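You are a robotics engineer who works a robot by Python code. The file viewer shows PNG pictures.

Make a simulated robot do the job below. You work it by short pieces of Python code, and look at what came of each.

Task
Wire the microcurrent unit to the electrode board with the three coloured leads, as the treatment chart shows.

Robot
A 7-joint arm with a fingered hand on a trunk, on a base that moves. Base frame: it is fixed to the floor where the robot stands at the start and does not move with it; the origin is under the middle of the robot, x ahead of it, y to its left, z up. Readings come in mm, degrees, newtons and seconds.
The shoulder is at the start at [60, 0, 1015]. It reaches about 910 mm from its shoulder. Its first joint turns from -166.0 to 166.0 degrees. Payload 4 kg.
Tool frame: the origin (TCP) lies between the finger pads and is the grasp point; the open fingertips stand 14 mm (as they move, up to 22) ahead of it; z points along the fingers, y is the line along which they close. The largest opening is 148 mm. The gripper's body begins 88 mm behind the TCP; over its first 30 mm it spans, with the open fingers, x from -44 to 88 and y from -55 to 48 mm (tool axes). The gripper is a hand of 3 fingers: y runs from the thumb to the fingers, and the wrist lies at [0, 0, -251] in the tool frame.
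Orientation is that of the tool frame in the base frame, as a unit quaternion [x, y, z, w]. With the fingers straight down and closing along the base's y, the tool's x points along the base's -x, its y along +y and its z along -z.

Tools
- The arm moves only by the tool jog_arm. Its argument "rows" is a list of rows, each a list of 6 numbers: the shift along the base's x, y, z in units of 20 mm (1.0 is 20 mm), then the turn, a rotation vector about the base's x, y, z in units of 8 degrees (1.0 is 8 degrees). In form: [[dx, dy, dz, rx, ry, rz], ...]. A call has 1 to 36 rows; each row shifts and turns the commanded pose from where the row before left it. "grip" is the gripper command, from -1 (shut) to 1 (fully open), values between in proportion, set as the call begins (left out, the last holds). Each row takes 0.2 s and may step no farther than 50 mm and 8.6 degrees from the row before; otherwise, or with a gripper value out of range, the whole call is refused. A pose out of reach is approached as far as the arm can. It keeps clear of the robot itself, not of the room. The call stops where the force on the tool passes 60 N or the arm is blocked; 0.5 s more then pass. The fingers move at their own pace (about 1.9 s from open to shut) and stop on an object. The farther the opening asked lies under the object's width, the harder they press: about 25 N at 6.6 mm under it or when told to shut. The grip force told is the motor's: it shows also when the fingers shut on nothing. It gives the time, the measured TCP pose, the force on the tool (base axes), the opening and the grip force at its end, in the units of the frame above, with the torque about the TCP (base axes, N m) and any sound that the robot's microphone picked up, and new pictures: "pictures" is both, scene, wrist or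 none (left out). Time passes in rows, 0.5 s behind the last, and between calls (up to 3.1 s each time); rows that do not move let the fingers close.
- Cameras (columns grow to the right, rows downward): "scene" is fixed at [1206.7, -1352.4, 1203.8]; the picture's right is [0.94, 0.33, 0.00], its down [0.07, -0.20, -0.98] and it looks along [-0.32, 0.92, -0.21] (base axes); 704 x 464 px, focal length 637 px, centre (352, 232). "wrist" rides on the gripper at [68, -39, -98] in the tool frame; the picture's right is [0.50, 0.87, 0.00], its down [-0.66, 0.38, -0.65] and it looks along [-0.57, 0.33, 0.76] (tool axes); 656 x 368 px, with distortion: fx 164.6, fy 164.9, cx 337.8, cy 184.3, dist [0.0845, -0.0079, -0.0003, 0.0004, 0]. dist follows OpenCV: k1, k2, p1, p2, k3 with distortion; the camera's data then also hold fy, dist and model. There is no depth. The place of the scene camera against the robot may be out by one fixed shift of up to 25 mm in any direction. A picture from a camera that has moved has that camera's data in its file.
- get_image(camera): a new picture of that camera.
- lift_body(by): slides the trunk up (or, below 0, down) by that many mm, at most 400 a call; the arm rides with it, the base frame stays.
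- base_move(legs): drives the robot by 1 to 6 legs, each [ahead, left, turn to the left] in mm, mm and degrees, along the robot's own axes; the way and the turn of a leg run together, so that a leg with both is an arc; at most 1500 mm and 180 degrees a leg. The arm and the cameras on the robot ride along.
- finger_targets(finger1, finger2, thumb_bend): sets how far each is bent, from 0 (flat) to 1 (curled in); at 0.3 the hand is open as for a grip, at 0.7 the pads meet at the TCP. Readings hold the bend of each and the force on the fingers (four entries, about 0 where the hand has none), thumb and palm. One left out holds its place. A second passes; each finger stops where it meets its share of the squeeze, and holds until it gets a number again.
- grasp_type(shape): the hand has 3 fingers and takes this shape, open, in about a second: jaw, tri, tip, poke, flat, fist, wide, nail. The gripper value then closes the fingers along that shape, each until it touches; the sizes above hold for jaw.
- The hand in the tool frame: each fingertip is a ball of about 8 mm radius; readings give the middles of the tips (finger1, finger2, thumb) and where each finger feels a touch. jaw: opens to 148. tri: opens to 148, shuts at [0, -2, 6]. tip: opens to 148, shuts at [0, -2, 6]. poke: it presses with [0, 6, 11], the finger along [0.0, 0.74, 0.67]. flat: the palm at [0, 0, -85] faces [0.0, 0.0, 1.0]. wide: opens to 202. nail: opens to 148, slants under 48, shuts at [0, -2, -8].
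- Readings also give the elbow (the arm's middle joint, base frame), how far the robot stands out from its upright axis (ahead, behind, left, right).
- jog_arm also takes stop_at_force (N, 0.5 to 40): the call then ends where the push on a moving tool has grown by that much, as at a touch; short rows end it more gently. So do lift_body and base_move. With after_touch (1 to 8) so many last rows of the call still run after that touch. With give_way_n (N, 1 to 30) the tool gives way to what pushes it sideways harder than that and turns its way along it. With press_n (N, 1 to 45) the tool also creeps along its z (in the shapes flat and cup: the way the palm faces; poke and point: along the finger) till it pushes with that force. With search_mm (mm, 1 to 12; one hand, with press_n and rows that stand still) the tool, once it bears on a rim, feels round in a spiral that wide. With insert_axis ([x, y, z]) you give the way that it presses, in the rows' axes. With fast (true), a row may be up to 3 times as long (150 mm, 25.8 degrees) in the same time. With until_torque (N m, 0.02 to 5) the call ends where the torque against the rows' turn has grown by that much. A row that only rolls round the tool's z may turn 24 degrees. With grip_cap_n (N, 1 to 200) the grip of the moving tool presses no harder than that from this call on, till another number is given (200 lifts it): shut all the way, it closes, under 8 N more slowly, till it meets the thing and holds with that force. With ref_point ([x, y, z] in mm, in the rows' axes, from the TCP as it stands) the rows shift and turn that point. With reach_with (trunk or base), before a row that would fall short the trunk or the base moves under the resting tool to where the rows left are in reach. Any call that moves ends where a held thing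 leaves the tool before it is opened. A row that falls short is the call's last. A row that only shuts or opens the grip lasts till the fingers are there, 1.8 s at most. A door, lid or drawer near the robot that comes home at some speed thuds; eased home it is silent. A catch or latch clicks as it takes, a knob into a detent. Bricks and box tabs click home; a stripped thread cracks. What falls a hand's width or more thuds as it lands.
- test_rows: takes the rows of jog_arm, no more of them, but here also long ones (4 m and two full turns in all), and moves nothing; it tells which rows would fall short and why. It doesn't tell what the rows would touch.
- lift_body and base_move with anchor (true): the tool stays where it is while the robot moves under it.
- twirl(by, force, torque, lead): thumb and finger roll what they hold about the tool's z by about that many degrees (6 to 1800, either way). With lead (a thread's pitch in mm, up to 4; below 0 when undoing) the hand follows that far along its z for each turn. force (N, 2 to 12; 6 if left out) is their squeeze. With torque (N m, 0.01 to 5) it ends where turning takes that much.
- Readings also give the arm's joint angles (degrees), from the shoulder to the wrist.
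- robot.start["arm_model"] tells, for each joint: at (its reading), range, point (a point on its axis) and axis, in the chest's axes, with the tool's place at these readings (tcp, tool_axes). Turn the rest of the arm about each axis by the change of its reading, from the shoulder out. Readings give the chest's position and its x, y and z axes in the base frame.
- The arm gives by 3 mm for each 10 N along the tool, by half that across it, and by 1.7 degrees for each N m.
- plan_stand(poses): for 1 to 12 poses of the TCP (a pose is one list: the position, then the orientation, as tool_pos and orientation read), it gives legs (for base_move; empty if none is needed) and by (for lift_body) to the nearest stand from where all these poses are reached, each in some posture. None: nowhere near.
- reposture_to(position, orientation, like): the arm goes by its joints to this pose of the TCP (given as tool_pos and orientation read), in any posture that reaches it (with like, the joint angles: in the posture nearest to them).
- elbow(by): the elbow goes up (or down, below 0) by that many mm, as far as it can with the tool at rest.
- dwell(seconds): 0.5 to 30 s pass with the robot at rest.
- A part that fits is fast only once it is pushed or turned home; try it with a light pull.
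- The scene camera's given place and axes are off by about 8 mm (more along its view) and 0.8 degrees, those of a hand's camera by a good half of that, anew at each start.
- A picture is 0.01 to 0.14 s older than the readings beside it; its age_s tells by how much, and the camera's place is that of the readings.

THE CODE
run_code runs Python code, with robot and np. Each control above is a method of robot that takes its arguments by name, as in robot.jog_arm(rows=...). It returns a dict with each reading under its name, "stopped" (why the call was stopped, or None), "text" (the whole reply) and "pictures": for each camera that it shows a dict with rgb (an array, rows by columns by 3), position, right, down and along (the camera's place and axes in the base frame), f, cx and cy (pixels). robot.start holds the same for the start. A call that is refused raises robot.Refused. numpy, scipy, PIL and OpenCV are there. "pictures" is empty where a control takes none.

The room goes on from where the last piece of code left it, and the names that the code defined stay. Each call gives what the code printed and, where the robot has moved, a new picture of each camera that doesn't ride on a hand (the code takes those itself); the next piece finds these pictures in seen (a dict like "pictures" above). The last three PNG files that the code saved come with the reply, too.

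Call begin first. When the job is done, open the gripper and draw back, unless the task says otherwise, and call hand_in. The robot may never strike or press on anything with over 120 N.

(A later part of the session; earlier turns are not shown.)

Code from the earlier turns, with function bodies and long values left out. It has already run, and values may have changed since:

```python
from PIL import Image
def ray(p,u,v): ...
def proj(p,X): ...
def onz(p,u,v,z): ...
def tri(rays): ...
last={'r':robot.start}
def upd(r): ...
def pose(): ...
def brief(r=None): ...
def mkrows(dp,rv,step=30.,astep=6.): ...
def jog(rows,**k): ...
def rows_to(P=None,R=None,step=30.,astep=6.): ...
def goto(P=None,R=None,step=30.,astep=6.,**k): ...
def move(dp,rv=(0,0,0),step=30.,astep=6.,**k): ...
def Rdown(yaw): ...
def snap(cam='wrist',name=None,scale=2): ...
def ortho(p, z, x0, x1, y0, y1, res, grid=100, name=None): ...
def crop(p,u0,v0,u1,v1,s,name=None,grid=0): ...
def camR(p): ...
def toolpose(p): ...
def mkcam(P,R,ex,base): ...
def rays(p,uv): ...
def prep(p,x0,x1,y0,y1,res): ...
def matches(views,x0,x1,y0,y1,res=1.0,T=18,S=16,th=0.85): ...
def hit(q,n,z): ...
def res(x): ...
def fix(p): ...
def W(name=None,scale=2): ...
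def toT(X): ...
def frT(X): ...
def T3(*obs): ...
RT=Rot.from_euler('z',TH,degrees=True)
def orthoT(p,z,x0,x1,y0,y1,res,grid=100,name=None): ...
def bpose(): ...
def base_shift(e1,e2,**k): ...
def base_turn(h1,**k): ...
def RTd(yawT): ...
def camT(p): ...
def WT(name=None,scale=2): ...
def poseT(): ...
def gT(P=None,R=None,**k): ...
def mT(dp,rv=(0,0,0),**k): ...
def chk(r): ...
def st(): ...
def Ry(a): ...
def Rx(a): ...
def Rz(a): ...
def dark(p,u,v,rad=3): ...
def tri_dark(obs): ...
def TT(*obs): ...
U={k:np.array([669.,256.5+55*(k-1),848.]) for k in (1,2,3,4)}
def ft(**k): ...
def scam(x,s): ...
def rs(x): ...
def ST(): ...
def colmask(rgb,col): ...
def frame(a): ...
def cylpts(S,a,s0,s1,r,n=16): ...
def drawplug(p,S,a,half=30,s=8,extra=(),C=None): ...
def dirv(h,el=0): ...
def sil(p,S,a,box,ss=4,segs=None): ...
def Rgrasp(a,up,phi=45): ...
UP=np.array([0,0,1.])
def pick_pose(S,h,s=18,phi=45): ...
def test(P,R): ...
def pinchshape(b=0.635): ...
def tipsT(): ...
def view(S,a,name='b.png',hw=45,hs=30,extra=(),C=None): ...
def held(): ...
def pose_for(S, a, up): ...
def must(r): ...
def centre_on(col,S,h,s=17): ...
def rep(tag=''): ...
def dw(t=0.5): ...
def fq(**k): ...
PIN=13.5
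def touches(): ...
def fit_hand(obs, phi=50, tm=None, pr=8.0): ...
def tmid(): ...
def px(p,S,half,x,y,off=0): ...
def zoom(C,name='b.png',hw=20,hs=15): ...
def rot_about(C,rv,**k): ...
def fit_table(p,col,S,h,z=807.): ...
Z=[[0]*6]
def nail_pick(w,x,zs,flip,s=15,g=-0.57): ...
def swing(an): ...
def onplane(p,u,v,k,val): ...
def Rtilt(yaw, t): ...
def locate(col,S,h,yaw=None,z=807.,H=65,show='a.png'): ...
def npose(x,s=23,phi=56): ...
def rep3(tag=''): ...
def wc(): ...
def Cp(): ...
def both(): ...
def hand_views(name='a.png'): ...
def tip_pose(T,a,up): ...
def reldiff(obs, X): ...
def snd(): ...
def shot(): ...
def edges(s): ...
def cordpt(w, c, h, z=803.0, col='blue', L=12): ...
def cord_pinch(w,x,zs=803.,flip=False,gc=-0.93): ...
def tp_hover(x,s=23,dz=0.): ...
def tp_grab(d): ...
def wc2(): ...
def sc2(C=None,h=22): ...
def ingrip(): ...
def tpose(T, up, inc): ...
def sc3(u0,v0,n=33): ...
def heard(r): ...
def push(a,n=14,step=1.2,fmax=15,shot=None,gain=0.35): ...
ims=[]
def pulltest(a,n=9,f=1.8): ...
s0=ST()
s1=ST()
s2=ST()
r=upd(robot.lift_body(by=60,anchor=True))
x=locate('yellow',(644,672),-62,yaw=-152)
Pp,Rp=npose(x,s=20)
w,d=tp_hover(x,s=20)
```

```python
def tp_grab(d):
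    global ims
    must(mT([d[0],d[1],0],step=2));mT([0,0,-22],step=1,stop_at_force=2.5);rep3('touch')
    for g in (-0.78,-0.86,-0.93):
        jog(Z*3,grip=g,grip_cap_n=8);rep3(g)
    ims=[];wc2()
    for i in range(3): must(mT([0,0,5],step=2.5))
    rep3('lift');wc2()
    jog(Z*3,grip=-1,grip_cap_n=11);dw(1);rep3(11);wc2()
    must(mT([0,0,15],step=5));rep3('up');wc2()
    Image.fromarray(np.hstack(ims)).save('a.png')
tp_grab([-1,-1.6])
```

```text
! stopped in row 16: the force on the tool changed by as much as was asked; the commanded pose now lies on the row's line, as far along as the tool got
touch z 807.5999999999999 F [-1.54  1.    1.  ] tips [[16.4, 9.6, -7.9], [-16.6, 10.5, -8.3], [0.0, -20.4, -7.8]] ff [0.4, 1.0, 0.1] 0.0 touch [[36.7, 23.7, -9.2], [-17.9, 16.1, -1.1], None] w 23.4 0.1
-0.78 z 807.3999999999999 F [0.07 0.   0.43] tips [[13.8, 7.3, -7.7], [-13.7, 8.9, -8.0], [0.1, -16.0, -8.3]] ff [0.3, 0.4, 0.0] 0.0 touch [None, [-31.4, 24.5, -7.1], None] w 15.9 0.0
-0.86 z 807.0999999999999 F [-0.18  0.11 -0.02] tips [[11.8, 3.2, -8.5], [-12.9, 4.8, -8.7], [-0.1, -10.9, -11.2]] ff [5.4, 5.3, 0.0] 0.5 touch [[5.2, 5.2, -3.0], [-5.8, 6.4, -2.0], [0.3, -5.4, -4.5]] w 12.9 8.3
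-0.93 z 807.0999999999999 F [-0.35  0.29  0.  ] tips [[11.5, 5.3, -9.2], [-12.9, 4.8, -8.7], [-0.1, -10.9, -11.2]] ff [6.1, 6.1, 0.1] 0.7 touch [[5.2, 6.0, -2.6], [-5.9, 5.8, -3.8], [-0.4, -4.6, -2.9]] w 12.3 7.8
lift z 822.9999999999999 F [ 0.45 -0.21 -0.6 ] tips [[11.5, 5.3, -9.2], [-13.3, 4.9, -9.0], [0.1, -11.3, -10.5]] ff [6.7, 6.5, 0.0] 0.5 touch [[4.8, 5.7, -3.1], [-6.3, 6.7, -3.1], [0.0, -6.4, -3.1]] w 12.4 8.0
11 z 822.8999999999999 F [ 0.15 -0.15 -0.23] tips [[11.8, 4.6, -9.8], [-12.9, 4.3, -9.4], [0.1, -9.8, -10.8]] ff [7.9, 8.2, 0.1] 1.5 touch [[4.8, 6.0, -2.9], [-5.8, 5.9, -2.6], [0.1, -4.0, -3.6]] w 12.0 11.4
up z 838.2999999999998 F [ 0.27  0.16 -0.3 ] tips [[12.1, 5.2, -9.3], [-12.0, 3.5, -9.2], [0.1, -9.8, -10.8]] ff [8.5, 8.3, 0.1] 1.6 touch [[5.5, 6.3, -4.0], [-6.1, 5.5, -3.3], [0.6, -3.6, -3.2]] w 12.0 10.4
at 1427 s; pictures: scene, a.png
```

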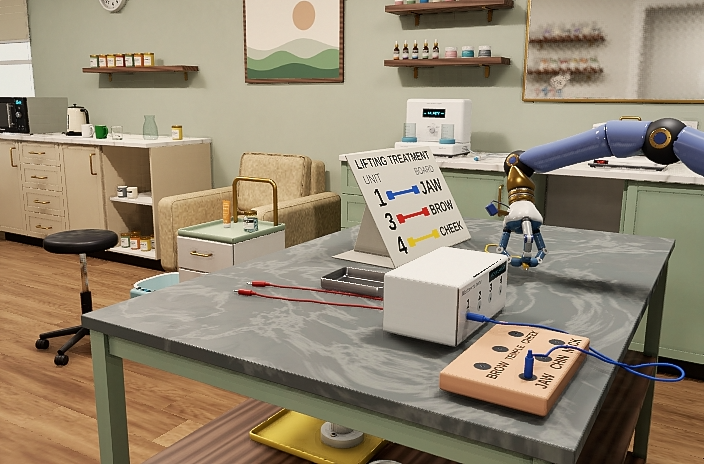

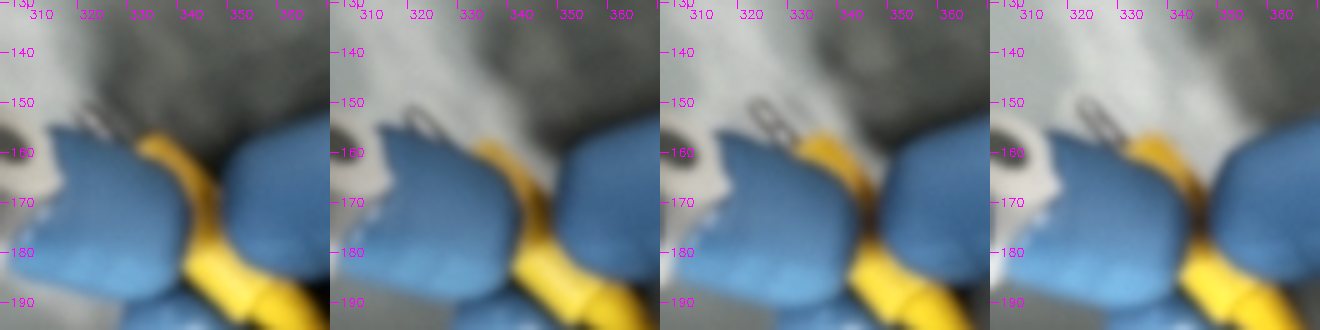

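```python
ims=[];ss=[]
must(gT([770,660,870],Rgrasp(dirv(-85),UP,50),step=6,astep=2));wc2();rep3();ss.append(ST())
base_shift(1275,590);wc2();ss.append(ST())
base_shift(1285,330,anchor=True);wc2();rep3();st();ss.append(ST())
Image.fromarray(np.hstack(ims)).save('a.png')
Image.fromarray(np.hstack([crop(q,440,200,640,360,2,None,20) for q in ss])).save('c.png')
w=WT('b.png')
P,R=poseT()
rows=rows_to(frT([770,520,880]),RT*Rgrasp(dirv(-130),UP,40),step=200,astep=10)
print(robot.test_rows(rows=rows)['text'])
```

```text
z 870.5999999999999 F [ 0.22 -0.06 -0.1 ] tips [[10.9, 5.3, -10.3], [-12.2, 5.0, -10.4], [0.1, -9.8, -10.8]] ff [9.1, 8.3, 0.1] 2.7 touch [[5.2, 6.5, -5.4], [-6.7, 6.0, -6.4], [-1.7, -4.5, -4.6]] w 12.2 11.5
base (array([1273.49,  589.6 ]), np.float64(180.59793052664205)) None [590.0, 317.0, 327.0, 304.0]
base (array([1286.07,  332.3 ]), np.float64(180.78445546724865)) None [600.0, 324.0, 319.0, 457.0]
 z 870.1999999999999 F [ 0.22 -0.06 -1.  ] tips [[11.4, 4.3, -9.2], [-11.0, 5.5, -9.6], [-0.1, -11.6, -11.1]] ff [8.9, 7.3, 0.0] 2.9 touch [[4.9, 6.0, -3.8], [-6.0, 5.9, -6.3], [0.4, -4.7, -4.0]] w 12.2 11.1
P [781.85 555.44 870.2 ] z [ 0.06 -0.65 -0.76] F [ 0.22 -0.06 -1.  ] w 12.2 gf 11.1 J [43.4, 54.3, 5.0, 62.1, 23.7, 93.4, 41.3]
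   > touch: [[4.9, 6.0, -3.8], [-6.0, 5.9, -6.3], [0.4, -4.7, -4.0]]
every row is in reach
fingertips at the last pose, as now bent (base frame): [[1227.0, -64.0, 883.0], [1242.0, -82.0, 883.0], [1227.0, -79.0, 895.0]]
at 1440 s; pictures: scene, a.png, c.png, b.png
```

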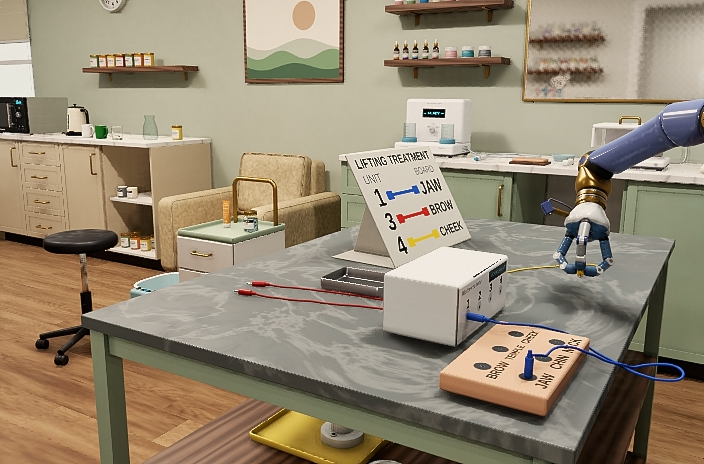

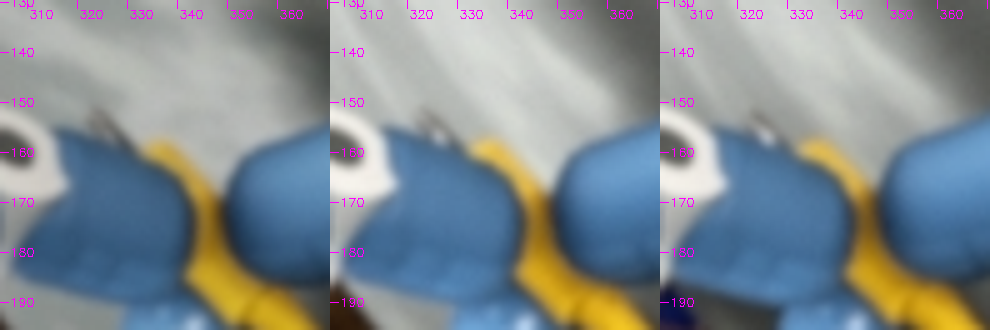

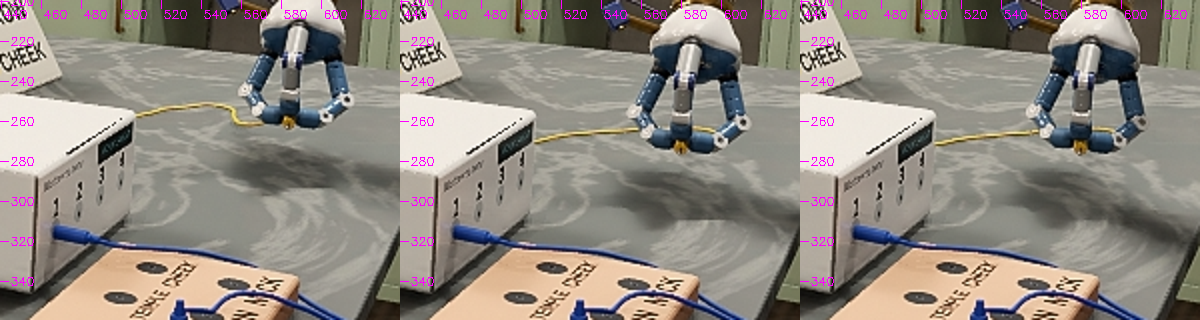

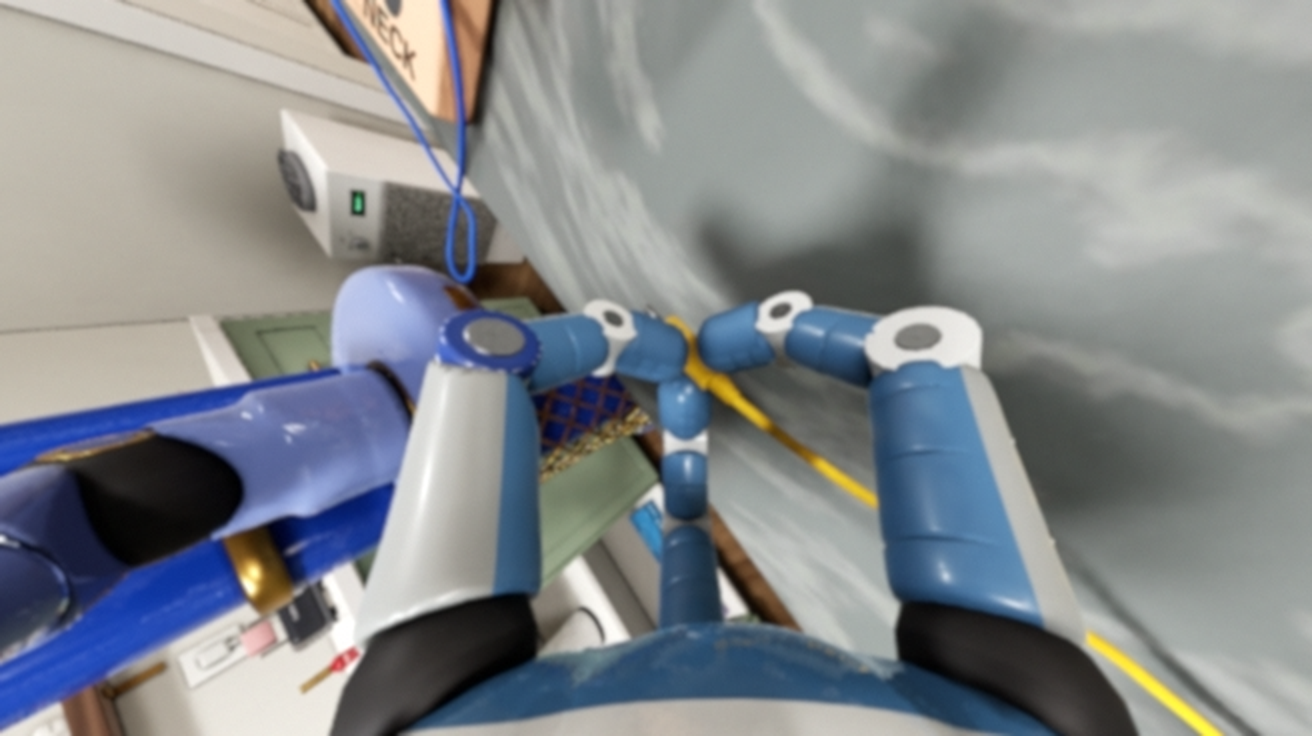

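```python
def path_rows(poses,step=200,astep=15):
    P,R=poseT();rows=[]
    for P1,R1 in poses:
        rows+=mkrows(RT.apply(np.array(P1)-P),RT.apply((R1*R.inv()).as_rotvec(degrees=True)),step,astep);P,R=np.array(P1,float),R1
    return rows
poses=[([770,510,875],Rgrasp(dirv(-130),UP,42)),([750,440,865],Rgrasp(dirv(180),UP,30)),([690,421,850],Rgrasp(dirv(180),UP,30))]
rows=path_rows(poses);print(len(rows),robot.test_rows(rows=rows)['text'])
print(last['r']['chest position'])
```

```text
9 every row is in reach
fingertips at the last pose, as now bent (base frame): [[1140.0, -151.0, 851.0], [1136.0, -173.0, 850.0], [1131.0, -161.0, 865.0]]
[1691.3, -372.0, 1003.7]
at 1440 s; pictures: scene
```

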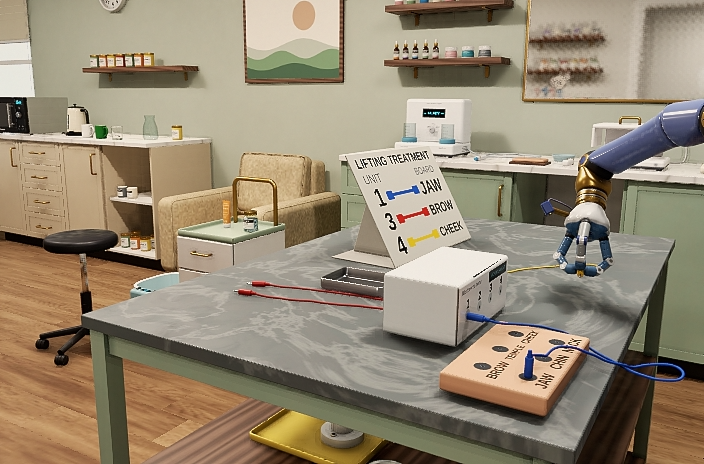

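```python
ims=[]
must(gT(*poses[0],step=5,astep=2.5));wc2();rep3();st()
base_shift(1300,250,anchor=True);wc2();st()
must(gT([745,440,870],poses[1][1],step=5,astep=2.5));dw();wc2();rep3();st();print(toT(last['r']['elbow']))
Image.fromarray(np.hstack(ims)).save('c.png')
w=WT('b.png');w,s=hand_views('a.png')
```

```text
z 874.5999999999999 F [-0.07  0.8   0.1 ] tips [[11.4, 4.3, -9.2], [-11.8, 3.5, -8.5], [-0.1, -11.6, -11.1]] ff [8.5, 7.1, 0.0] 2.2 touch [[4.4, 5.8, -4.2], [-5.8, 4.8, -6.7], [-0.3, -5.0, -4.6]] w 12.1 11.6
P [771.04 510.61 874.6 ] z [-0.48 -0.57 -0.67] F [-0.07  0.8   0.1 ] w 12.1 gf 11.6 J [49.4, 34.9, 6.2, 103.5, 53.8, 59.6, 50.6]
   > touch: [[4.4, 5.8, -4.2], [-5.8, 4.8, -6.7], [-0.3, -5.0, -4.6]]
base (array([1300.83,  250.79]), np.float64(180.74400140981098)) None [565.0, 323.0, 318.0, 463.0]
P [770.34 512.92 876.4 ] z [-0.48 -0.57 -0.67] F [ 0.2   0.04 -0.7 ] w 12.2 gf 10.8 J [51.9, 44.3, 3.0, 84.9, 49.1, 69.3, 55.1]
   > touch: [[4.9, 5.7, -3.6], [-5.6, 5.0, -6.1], [-0.7, -5.2, -3.9]]
 z 870.4999999999999 F [-0.1   0.02 -0.2 ] tips [[10.7, 4.5, -10.1], [-11.9, 5.3, -9.3], [-0.2, -9.4, -10.6]] ff [9.2, 8.5, 0.0] 1.0 touch [[4.7, 7.4, -5.2], [-5.9, 6.6, -5.7], [-1.6, -4.1, -4.8]] w 11.8 10.8
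P [746.55 441.1  870.5 ] z [-0.87  0.   -0.5 ] F [-0.1   0.02 -0.2 ] w 11.8 gf 10.8 J [46.2, 28.4, 12.3, 131.8, 137.6, 40.5, 10.3]
   > touch: [[4.7, 7.4, -5.2], [-5.9, 6.6, -5.7], [-1.6, -4.1, -4.8]]
[1099.15  381.   1283.2 ]
at 1452 s; pictures: scene, c.png, b.png, a.png
```

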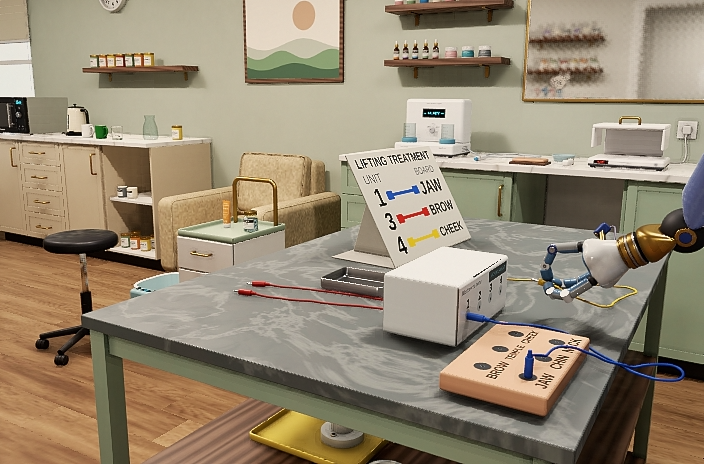

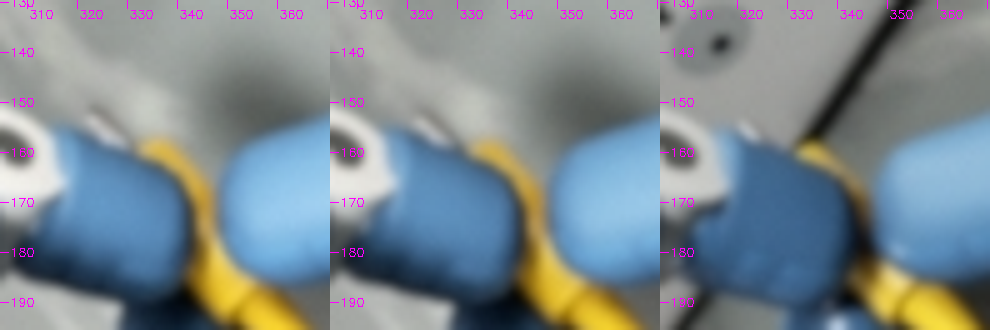

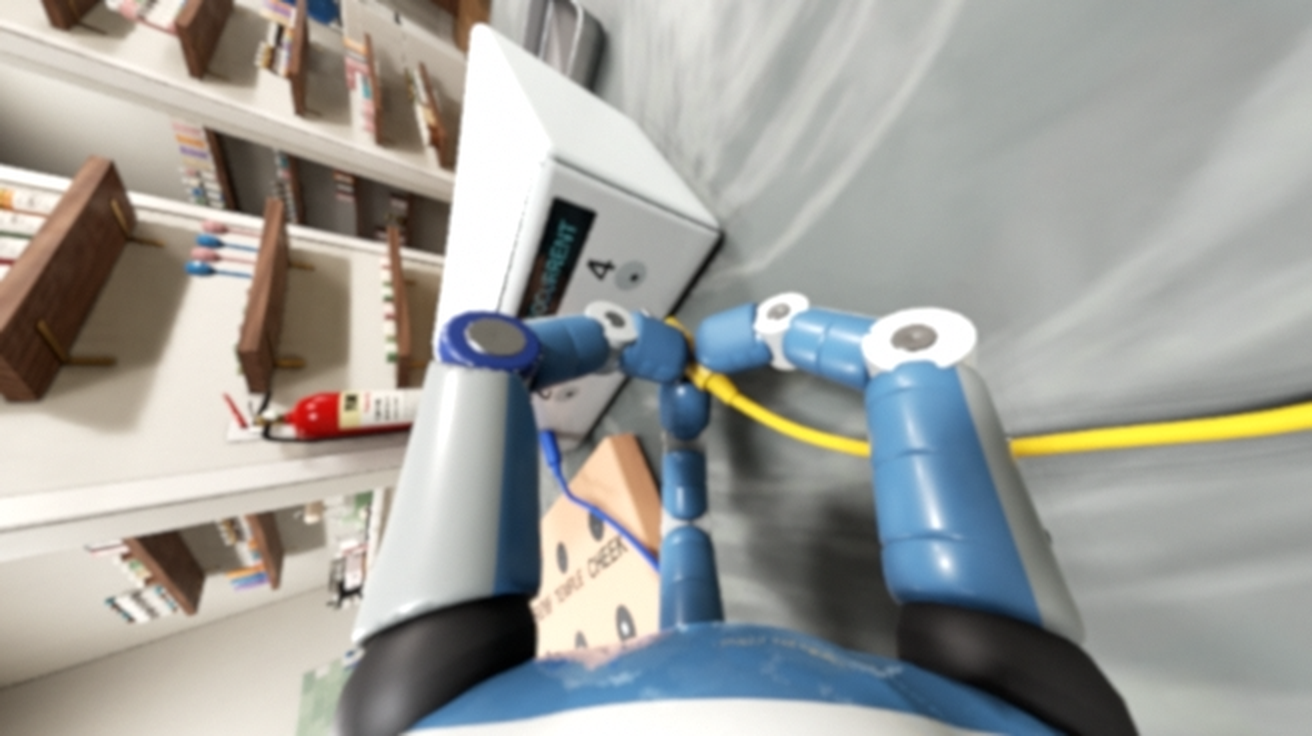

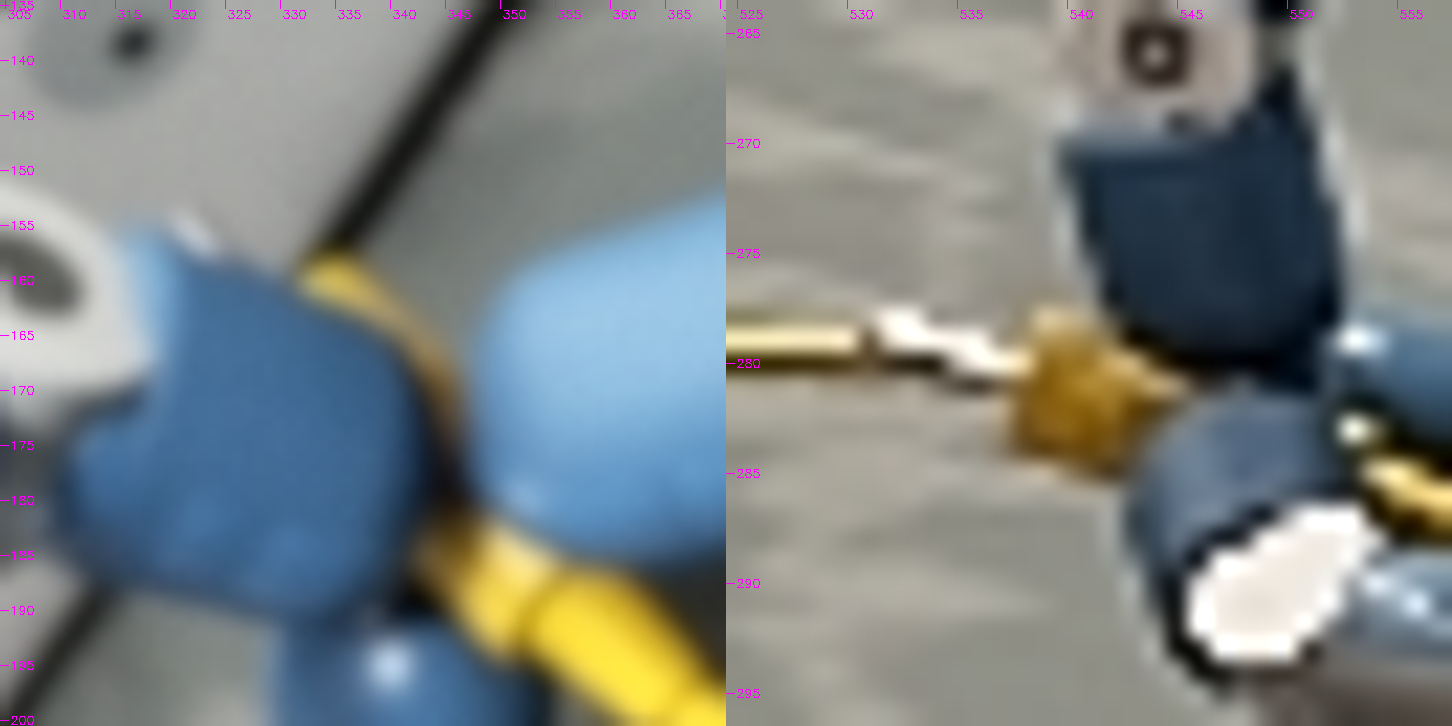

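```python
obs=[(w,w,-PIN,320.3,153.5),(s,w,-PIN,531.0,278.2),(s,w,0,538.4,280.8),(w,w,28,353.5,190.5)]
St,at=fit_hand(obs,phi=44,tm=np.array([-0.5,4.8,-9.0]))
P,R=w['P'],w['R']
Image.fromarray(np.hstack([drawplug(w,P+R.apply(St),R.apply(at),36,10),drawplug(s,P+R.apply(St),R.apply(at),18,20)])).save('a.png')
ingrip();print(held())
```

```text
S [ -3.26 -10.34   9.  ] phi,yaw [40.6  -4.61] sd [0.52 0.39 0.61 1.43 1.23] rms 0.41 shift [-0.23 -0.17 -0.39]
s 25.2 up 2.0 side 11.9 r 12.0
s 23.3 up -0.7 side -10.5 r 10.5
s 15.7 up 12.1 side 1.0 r 12.2
(array([733.59, 437.84, 874.95]), array([-0.98, -0.08,  0.18]))
at 1452 s; pictures: a.png
```

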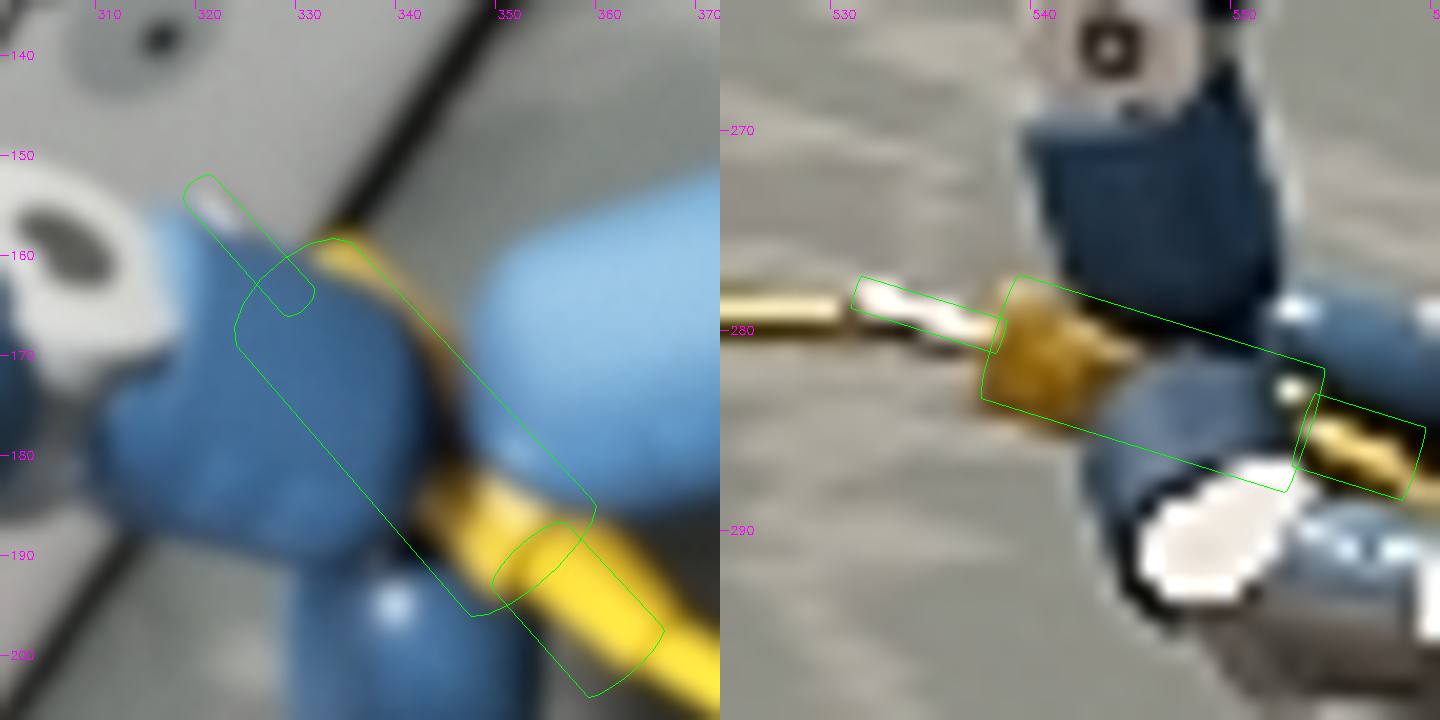

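```python
print(U)
AU=dirv(180,10)
P,R=tip_pose(np.array(U[4])+[14,0,0],AU,UP);must(gT(P,R,step=4,astep=2));dw();rep3();st()
w,s=zoom(np.array(U[4])+[6,0,0],'a.png',20,15)
```

```text
{1: array([669. , 256.5, 848. ]), 2: array([669. , 311.5, 848. ]), 3: array([669. , 366.5, 848. ]), 4: array([669. , 421.5, 848. ])}
 z 839.7999999999998 F [-0.18  0.01  0.  ] tips [[10.7, 4.5, -10.1], [-11.8, 4.6, -9.9], [-0.2, -9.4, -10.6]] ff [8.9, 9.0, 0.0] 1.1 touch [[3.8, 6.6, -5.1], [-7.6, 4.9, -6.5], [-2.6, -4.8, -4.2]] w 11.4 11.6
P [707.48 424.82 839.8 ] z [-0.86  0.1  -0.51] F [-0.18  0.01  0.  ] w 11.4 gf 11.6 J [34.6, 34.1, 10.0, 128.6, 159.8, 41.1, -2.3]
   > touch: [[3.8, 6.6, -5.1], [-7.6, 4.9, -6.5], [-2.6, -4.8, -4.2]]
at 1455 s; pictures: scene, a.png
```

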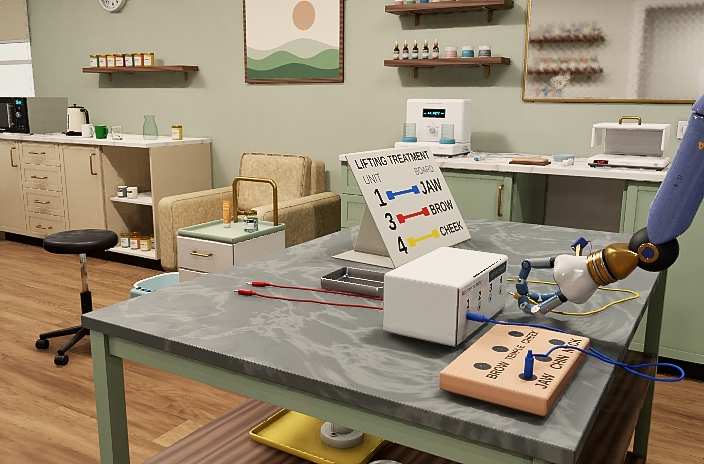

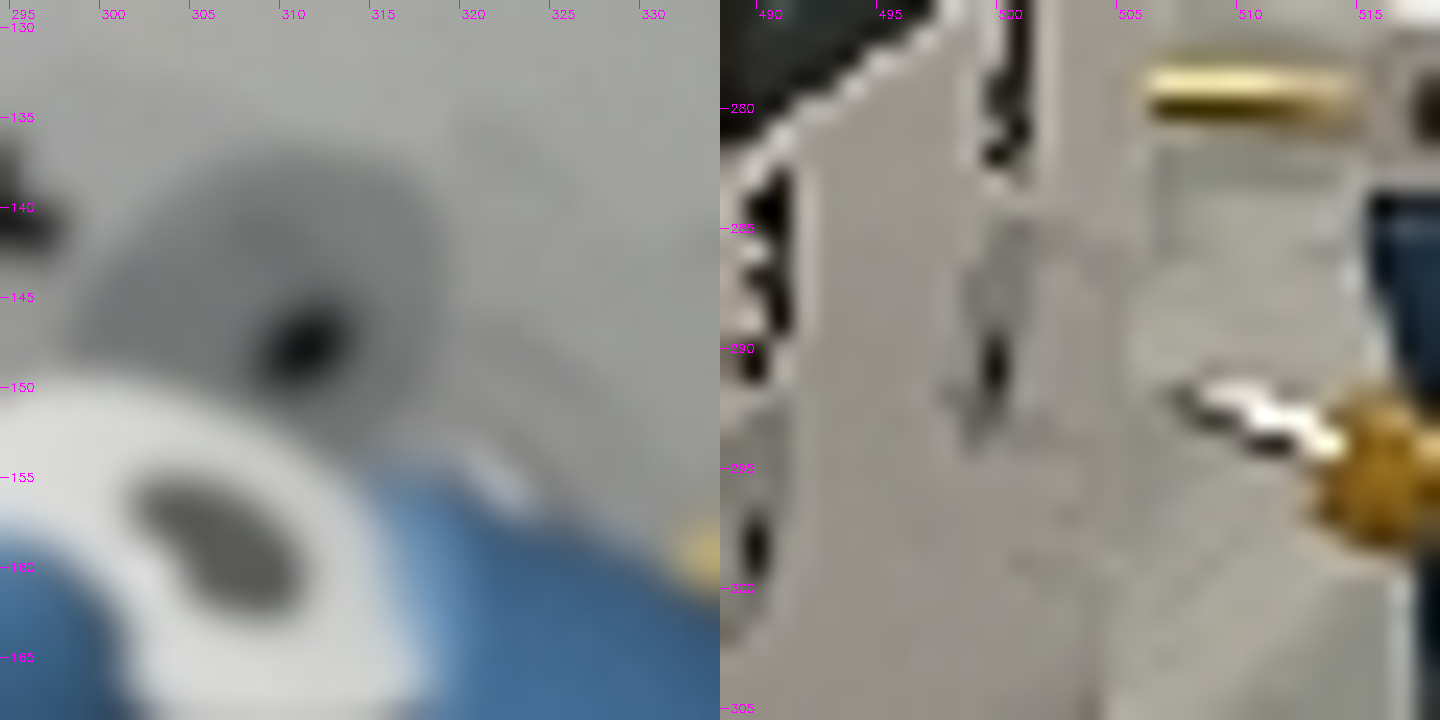

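```python
must(mT([8,0,0],step=4))
base_shift(1300,170,anchor=True);r=upd(robot.lift_body(by=-70,anchor=True));st()
P,R=tip_pose(np.array(U[4])+[10,0,0],AU,UP);must(gT(P,R,step=4,astep=2));dw();rep3();st()
w,s=zoom(np.array(U[4])+[6,0,0],'a.png',15,12)
def enh(p,u0,v0,u1,v1,sc,name=None):
    q=dict(p);g=p['rgb'].astype(float);c=g[v0:v1,u0:u1];lo,hi=np.percentile(c,8),np.percentile(c,99.5)
    q['rgb']=np.clip((g-lo)/(hi-lo)*255,0,255).astype(np.uint8);return crop(q,u0,v0,u1,v1,sc,name,5)
enh(w,308,142,332,166,30,'b.png');
```

```text
base (array([1300.17,  167.32]), np.float64(180.7496206867461)) None [595.0, 325.0, 324.0, 341.0]
P [715.67 422.88 841.7 ] z [-0.86  0.1  -0.51] F [ 0.03 -0.61  0.1 ] w 11.3 gf 11.3 J [49.7, 26.7, 14.6, 121.7, 133.7, 29.8, 17.6]
   > touch: [[4.7, 5.9, -5.1], [-6.1, 4.9, -7.0], [-1.6, -5.1, -5.5]]
 z 841.3999999999999 F [-0.23  0.08  0.02] tips [[10.7, 4.5, -10.1], [-12.4, 4.2, -9.8], [-0.2, -9.4, -10.6]] ff [10.2, 9.6, 0.0] 1.8 touch [[3.9, 6.0, -5.3], [-5.0, 6.7, -7.0], [-1.5, -4.5, -4.6]] w 11.3 11.4
P [705.99 422.26 841.4 ] z [-0.86  0.1  -0.5 ] F [-0.23  0.08  0.02] w 11.3 gf 11.4 J [48.5, 27.7, 14.2, 120.2, 135.0, 29.4, 16.7]
   > touch: [[3.9, 6.0, -5.3], [-5.0, 6.7, -7.0], [-1.5, -4.5, -4.6]]
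at 1462 s; pictures: scene, a.png, b.png
```

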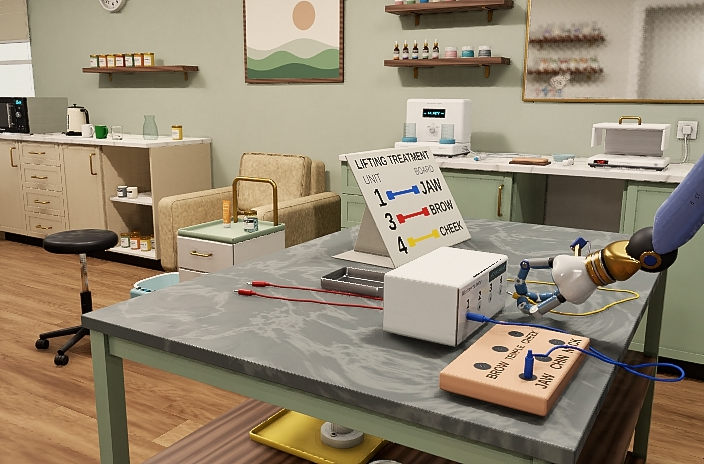

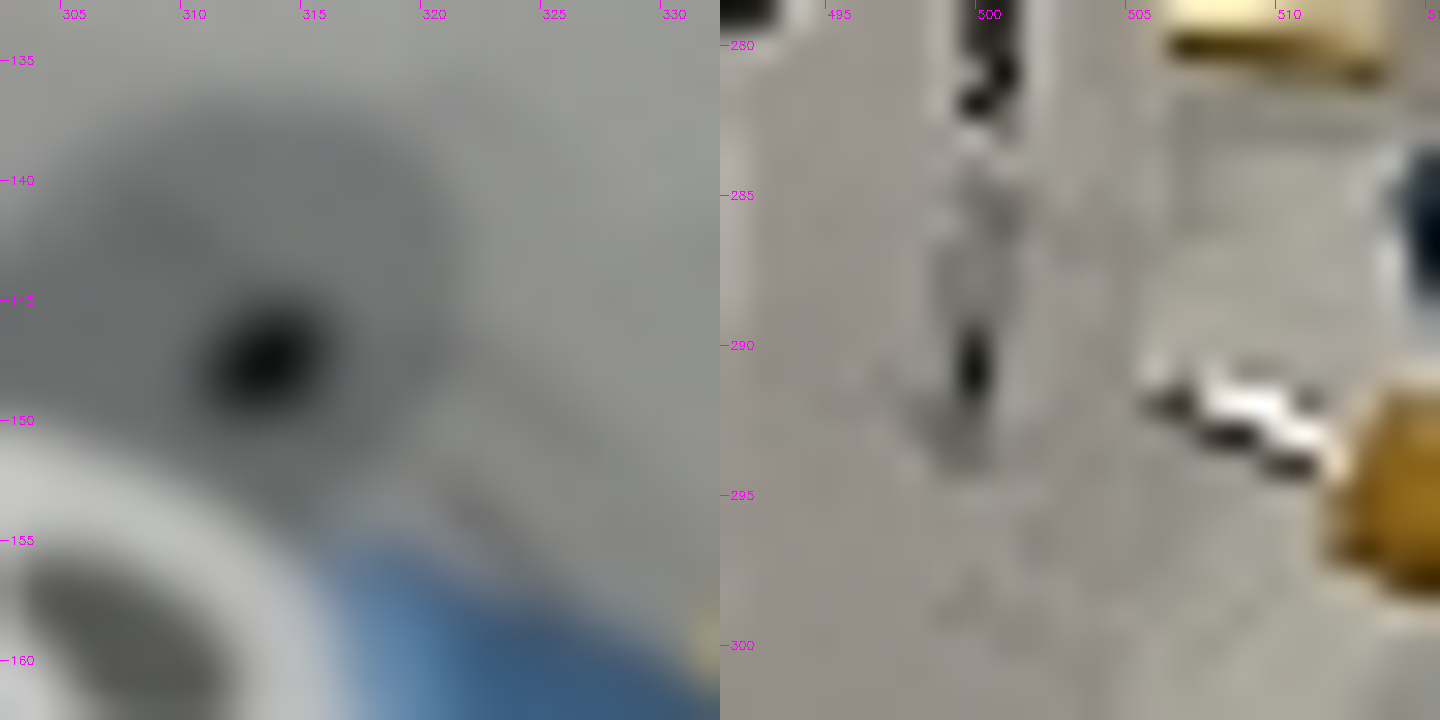

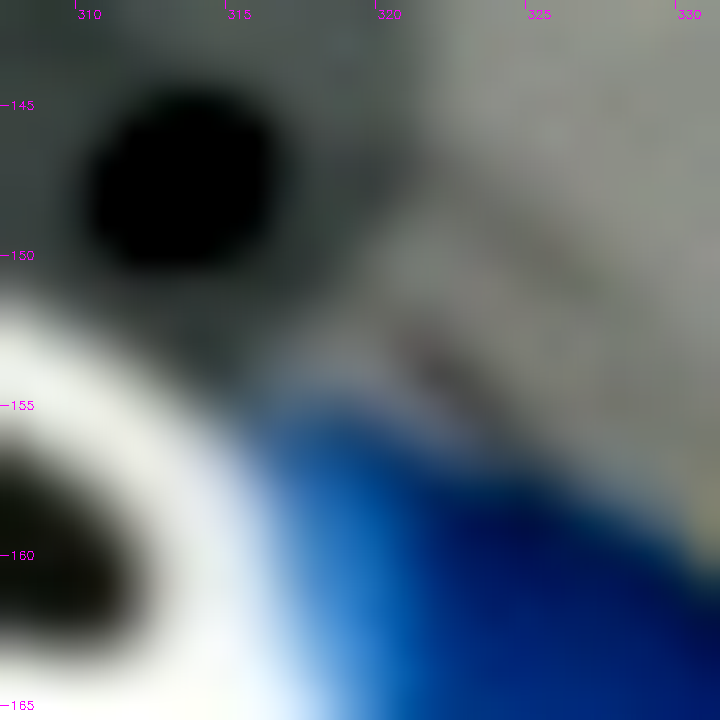

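```python
D=reldiff([(w,(320.4,153.4),(313.5,147.5)),(s,(506.0,291.5),(500.0,290.8))],np.array(U[4])+[10,0,0])
must(mT(D+[3,0,0],step=2));dw();rep3()
w,s=zoom(np.array(U[4])+[2,0,0],'a.png',12,10)
```

```text
tip [679.83 420.38 847.77] D [-10.95  -2.11   0.18] res [-0.01 -0.01  0.    0.    0.02  0.03 -0.   -0.01]
 z 840.2999999999998 F [ 0.3   0.02 -0.25] tips [[10.7, 4.5, -10.1], [-12.4, 4.2, -9.8], [-0.2, -9.4, -10.6]] ff [9.7, 9.0, 0.0] 0.7 touch [[3.4, 5.5, -5.1], [-7.5, 6.1, -7.2], [-3.1, -5.6, -4.6]] w 11.1 10.9
at 1463 s; pictures: scene, a.png
```

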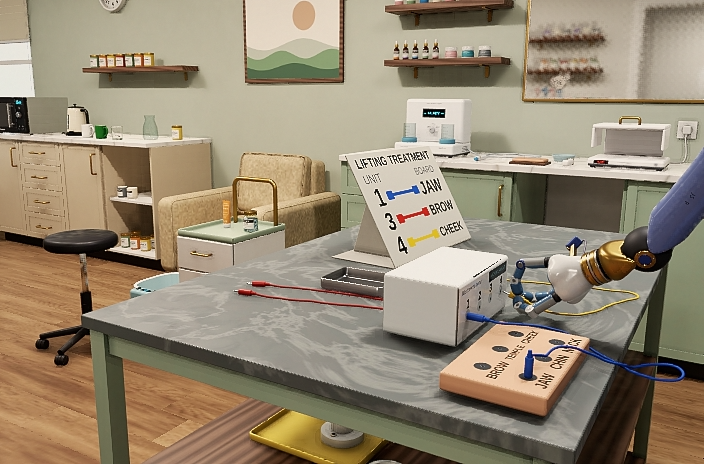

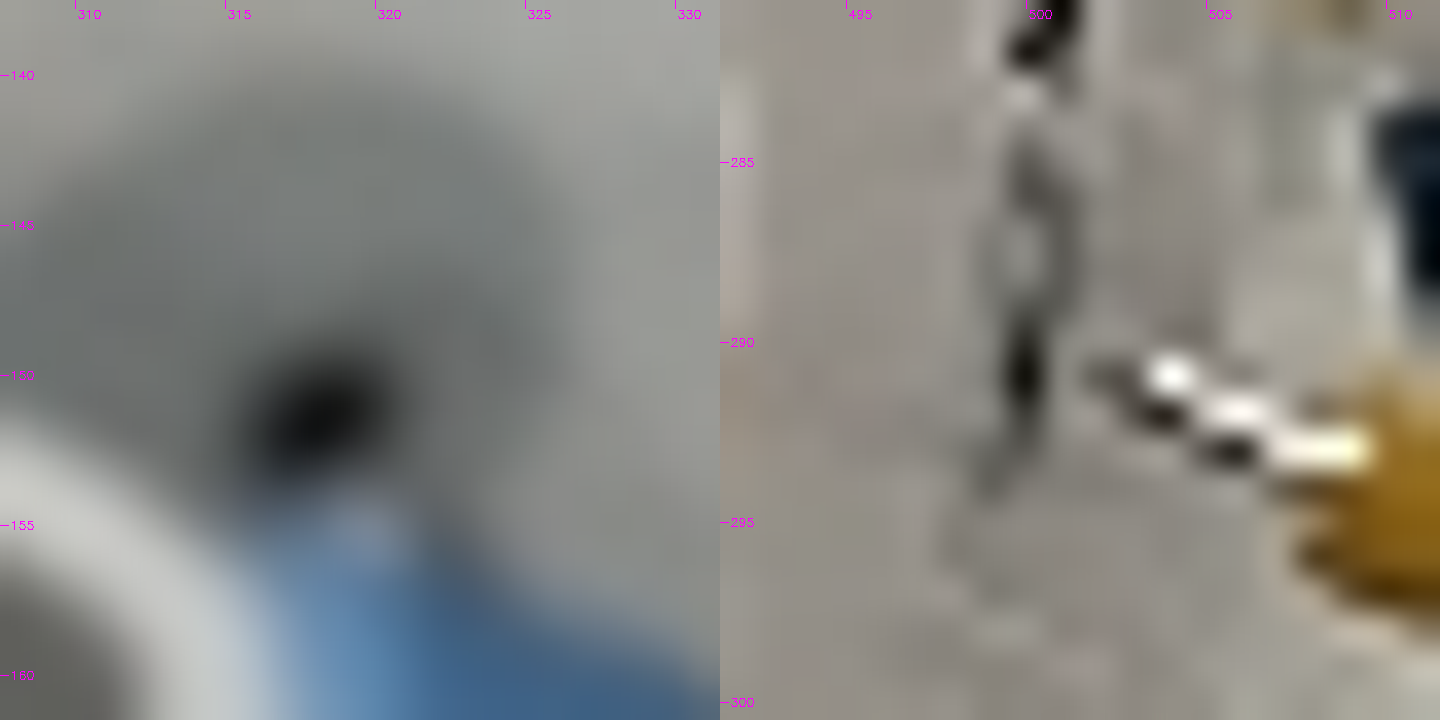

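```python
D=reldiff([(w,(320.2,153.8),(318.1,151.4)),(s,(501.9,290.8),(500.0,290.9))],np.array(U[4])+[3,0,0])
P0=w['P'].copy();D0=D.copy()
must(mT([0,D[1],D[2]],step=1));dw(0.5)
r=mT([-10,0,0],step=0.7,stop_at_force=2.5);rep3('in');print(poseT()[0]-P0)
dw(0.5);rep3()
w,s=zoom(np.array(U[4])+[5,0,0],'a.png',20,15)
```

```text
tip [672.69 419.25 847.7 ] D [-3.8  -0.46 -0.26] res [-0.06 -0.04  0.04  0.02  0.1   0.15 -0.05 -0.08]
   ! stopped in row 10: the force on the tool changed by as much as was asked; the commanded pose now lies on the row's line, as far along as the tool got
in z 838.8999999999999 F [ 1.19  0.66 -0.1 ] tips [[10.7, 4.5, -10.1], [-12.0, 4.2, -10.1], [0.0, -9.5, -12.3]] ff [7.9, 8.2, 0.0] 2.0 touch [[5.2, 5.0, -6.0], [-6.4, 4.5, -5.5], [-1.5, -4.0, -6.2]] w 11.7 11.2
[-6.57 -0.27 -1.12]
 z 838.8999999999999 F [ 0.93 -0.26 -0.2 ] tips [[10.7, 4.5, -10.1], [-12.0, 4.2, -10.1], [0.0, -9.5, -12.3]] ff [7.9, 8.3, 0.0] 2.1 touch [[5.0, 4.6, -6.5], [-6.9, 4.5, -5.5], [-1.0, -3.8, -6.0]] w 11.7 11.4
at 1467 s; pictures: scene, a.png
```

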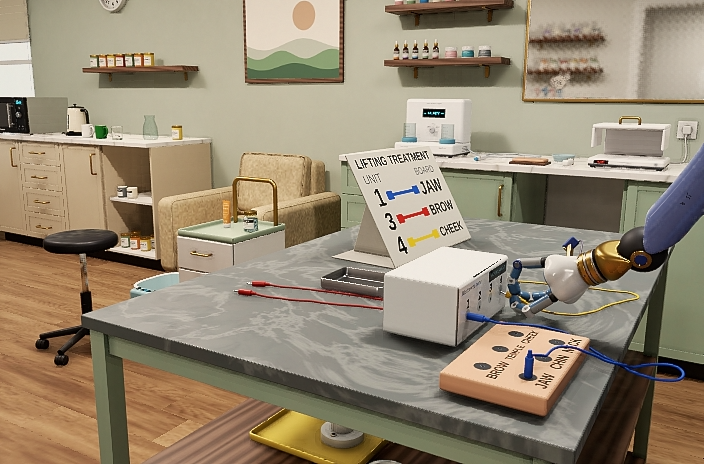

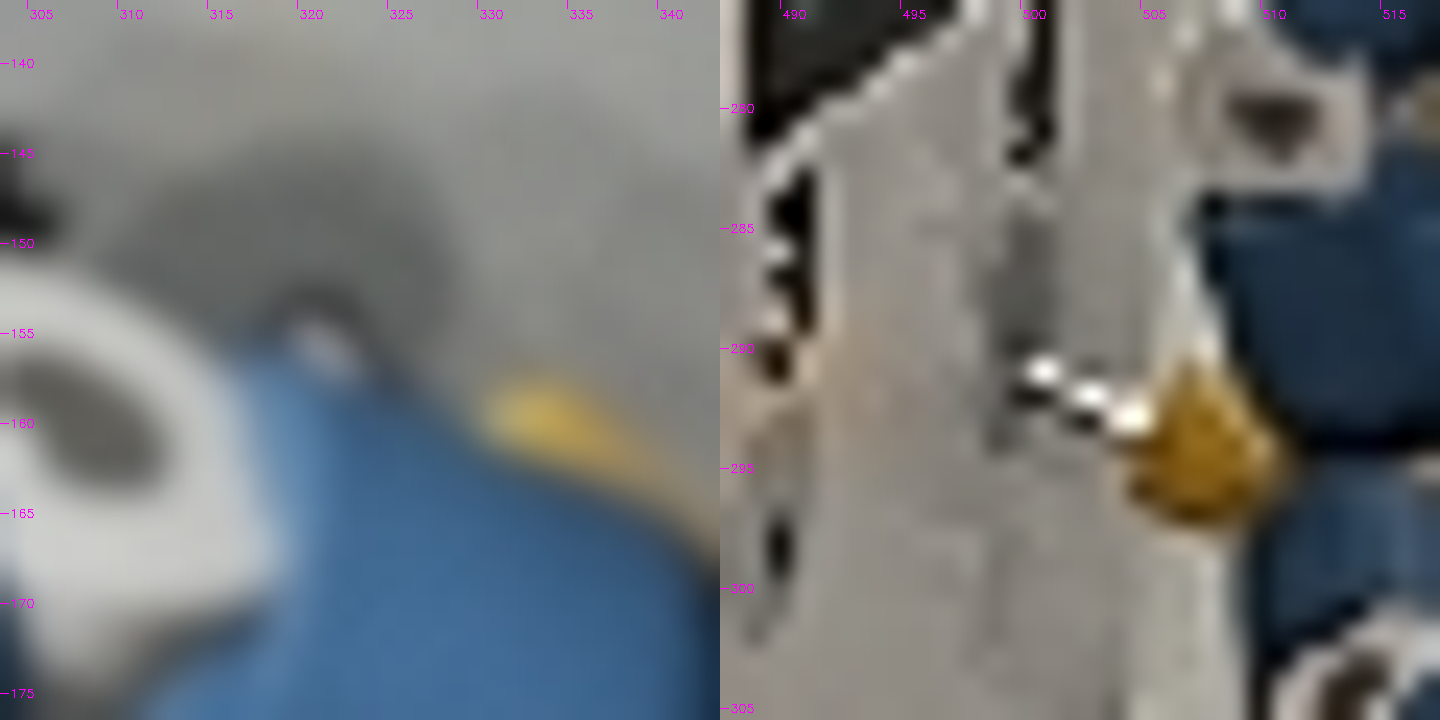

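```python
ims=[];sims=[]
AX=np.array([-1.,0,0]);axb=[float(v) for v in RT.apply(AX)]
for i in range(3):
    r=jog(mkrows(RT.apply(UP*2.8),np.zeros(3),0.8)+Z,press_n=3,insert_axis=axb);dw(0.5);rep3(i);print(poseT()[0]-P0);wc2();sc3(492,275)
    if np.linalg.norm(RT.inv().apply(last['r']['mean force'])[1:])>4: break
got=push(AX,n=6,fmax=7.5,gain=0.2);wc2();sc3(492,275)
Image.fromarray(np.vstack([np.hstack(ims),np.hstack(sims)])).save('a.png')
```

```text
0 z 842.0999999999999 F [ 3.24 -0.14 -1.45] tips [[10.7, 4.5, -10.1], [-12.1, 4.8, -9.7], [0.0, -9.5, -12.3]] ff [8.5, 8.9, 0.0] 0.5 touch [[4.4, 5.6, -7.3], [-6.5, 5.2, -5.9], [-0.9, -2.9, -6.5]] w 11.7 10.7
[-7.06 -1.3   2.08]
1 z 845.3999999999999 F [ 2.5  -0.19 -1.86] tips [[10.7, 4.5, -10.1], [-12.1, 4.8, -9.7], [0.0, -9.5, -12.3]] ff [8.9, 9.2, 0.0] 0.0 touch [[5.0, 5.2, -7.3], [-5.6, 6.3, -5.9], None] w 11.7 10.2
[-7.15 -0.4   5.38]
2 z 847.6999999999999 F [ 1.48  0.04 -1.29] tips [[11.6, 2.5, -10.2], [-12.1, 4.8, -9.7], [0.0, -9.5, -12.3]] ff [8.8, 9.1, 0.0] 0.4 touch [[4.0, 5.2, -7.1], [-6.7, 4.4, -5.9], [-1.0, -2.4, -5.3]] w 11.7 10.7
[-7.64 -1.01  7.68]
0 F [ 4.25  0.   -1.16] P [690.11 420.01 848.  ] w 11.8 [8.5, 9.4] 0.5 [-1.5, -2.6, -5.2] 
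1 F [ 3.09 -0.15 -1.06] P [688.51 419.36 848.4 ] w 11.8 [8.3, 9.2] 0.8 [-0.8, -2.8, -5.3] 
2 F [ 3.77  0.13 -0.88] P [687.28 421.76 846.9 ] w 11.4 [8.2, 9.1] 1.1 [-1.1, -3.0, -5.0] 
3 F [ 4.28 -0.63 -1.03] P [687.57 420.9  847.7 ] w 11.4 [8.5, 9.7] 0.7 [-0.7, -2.7, -5.5] 
4 F [ 6.84 -0.26 -0.02] P [686.92 422.5  847.4 ] w 12.3 [8.7, 9.7] 1.6 [-1.3, -2.9, -4.6] 
5 F [ 7.53 -0.41  0.16] P [686.35 420.84 846.5 ] w 11.8 [8.6, 10.2] 2.1 [-1.4, -2.0, -5.2]
at 1479 s; pictures: scene, a.png
```

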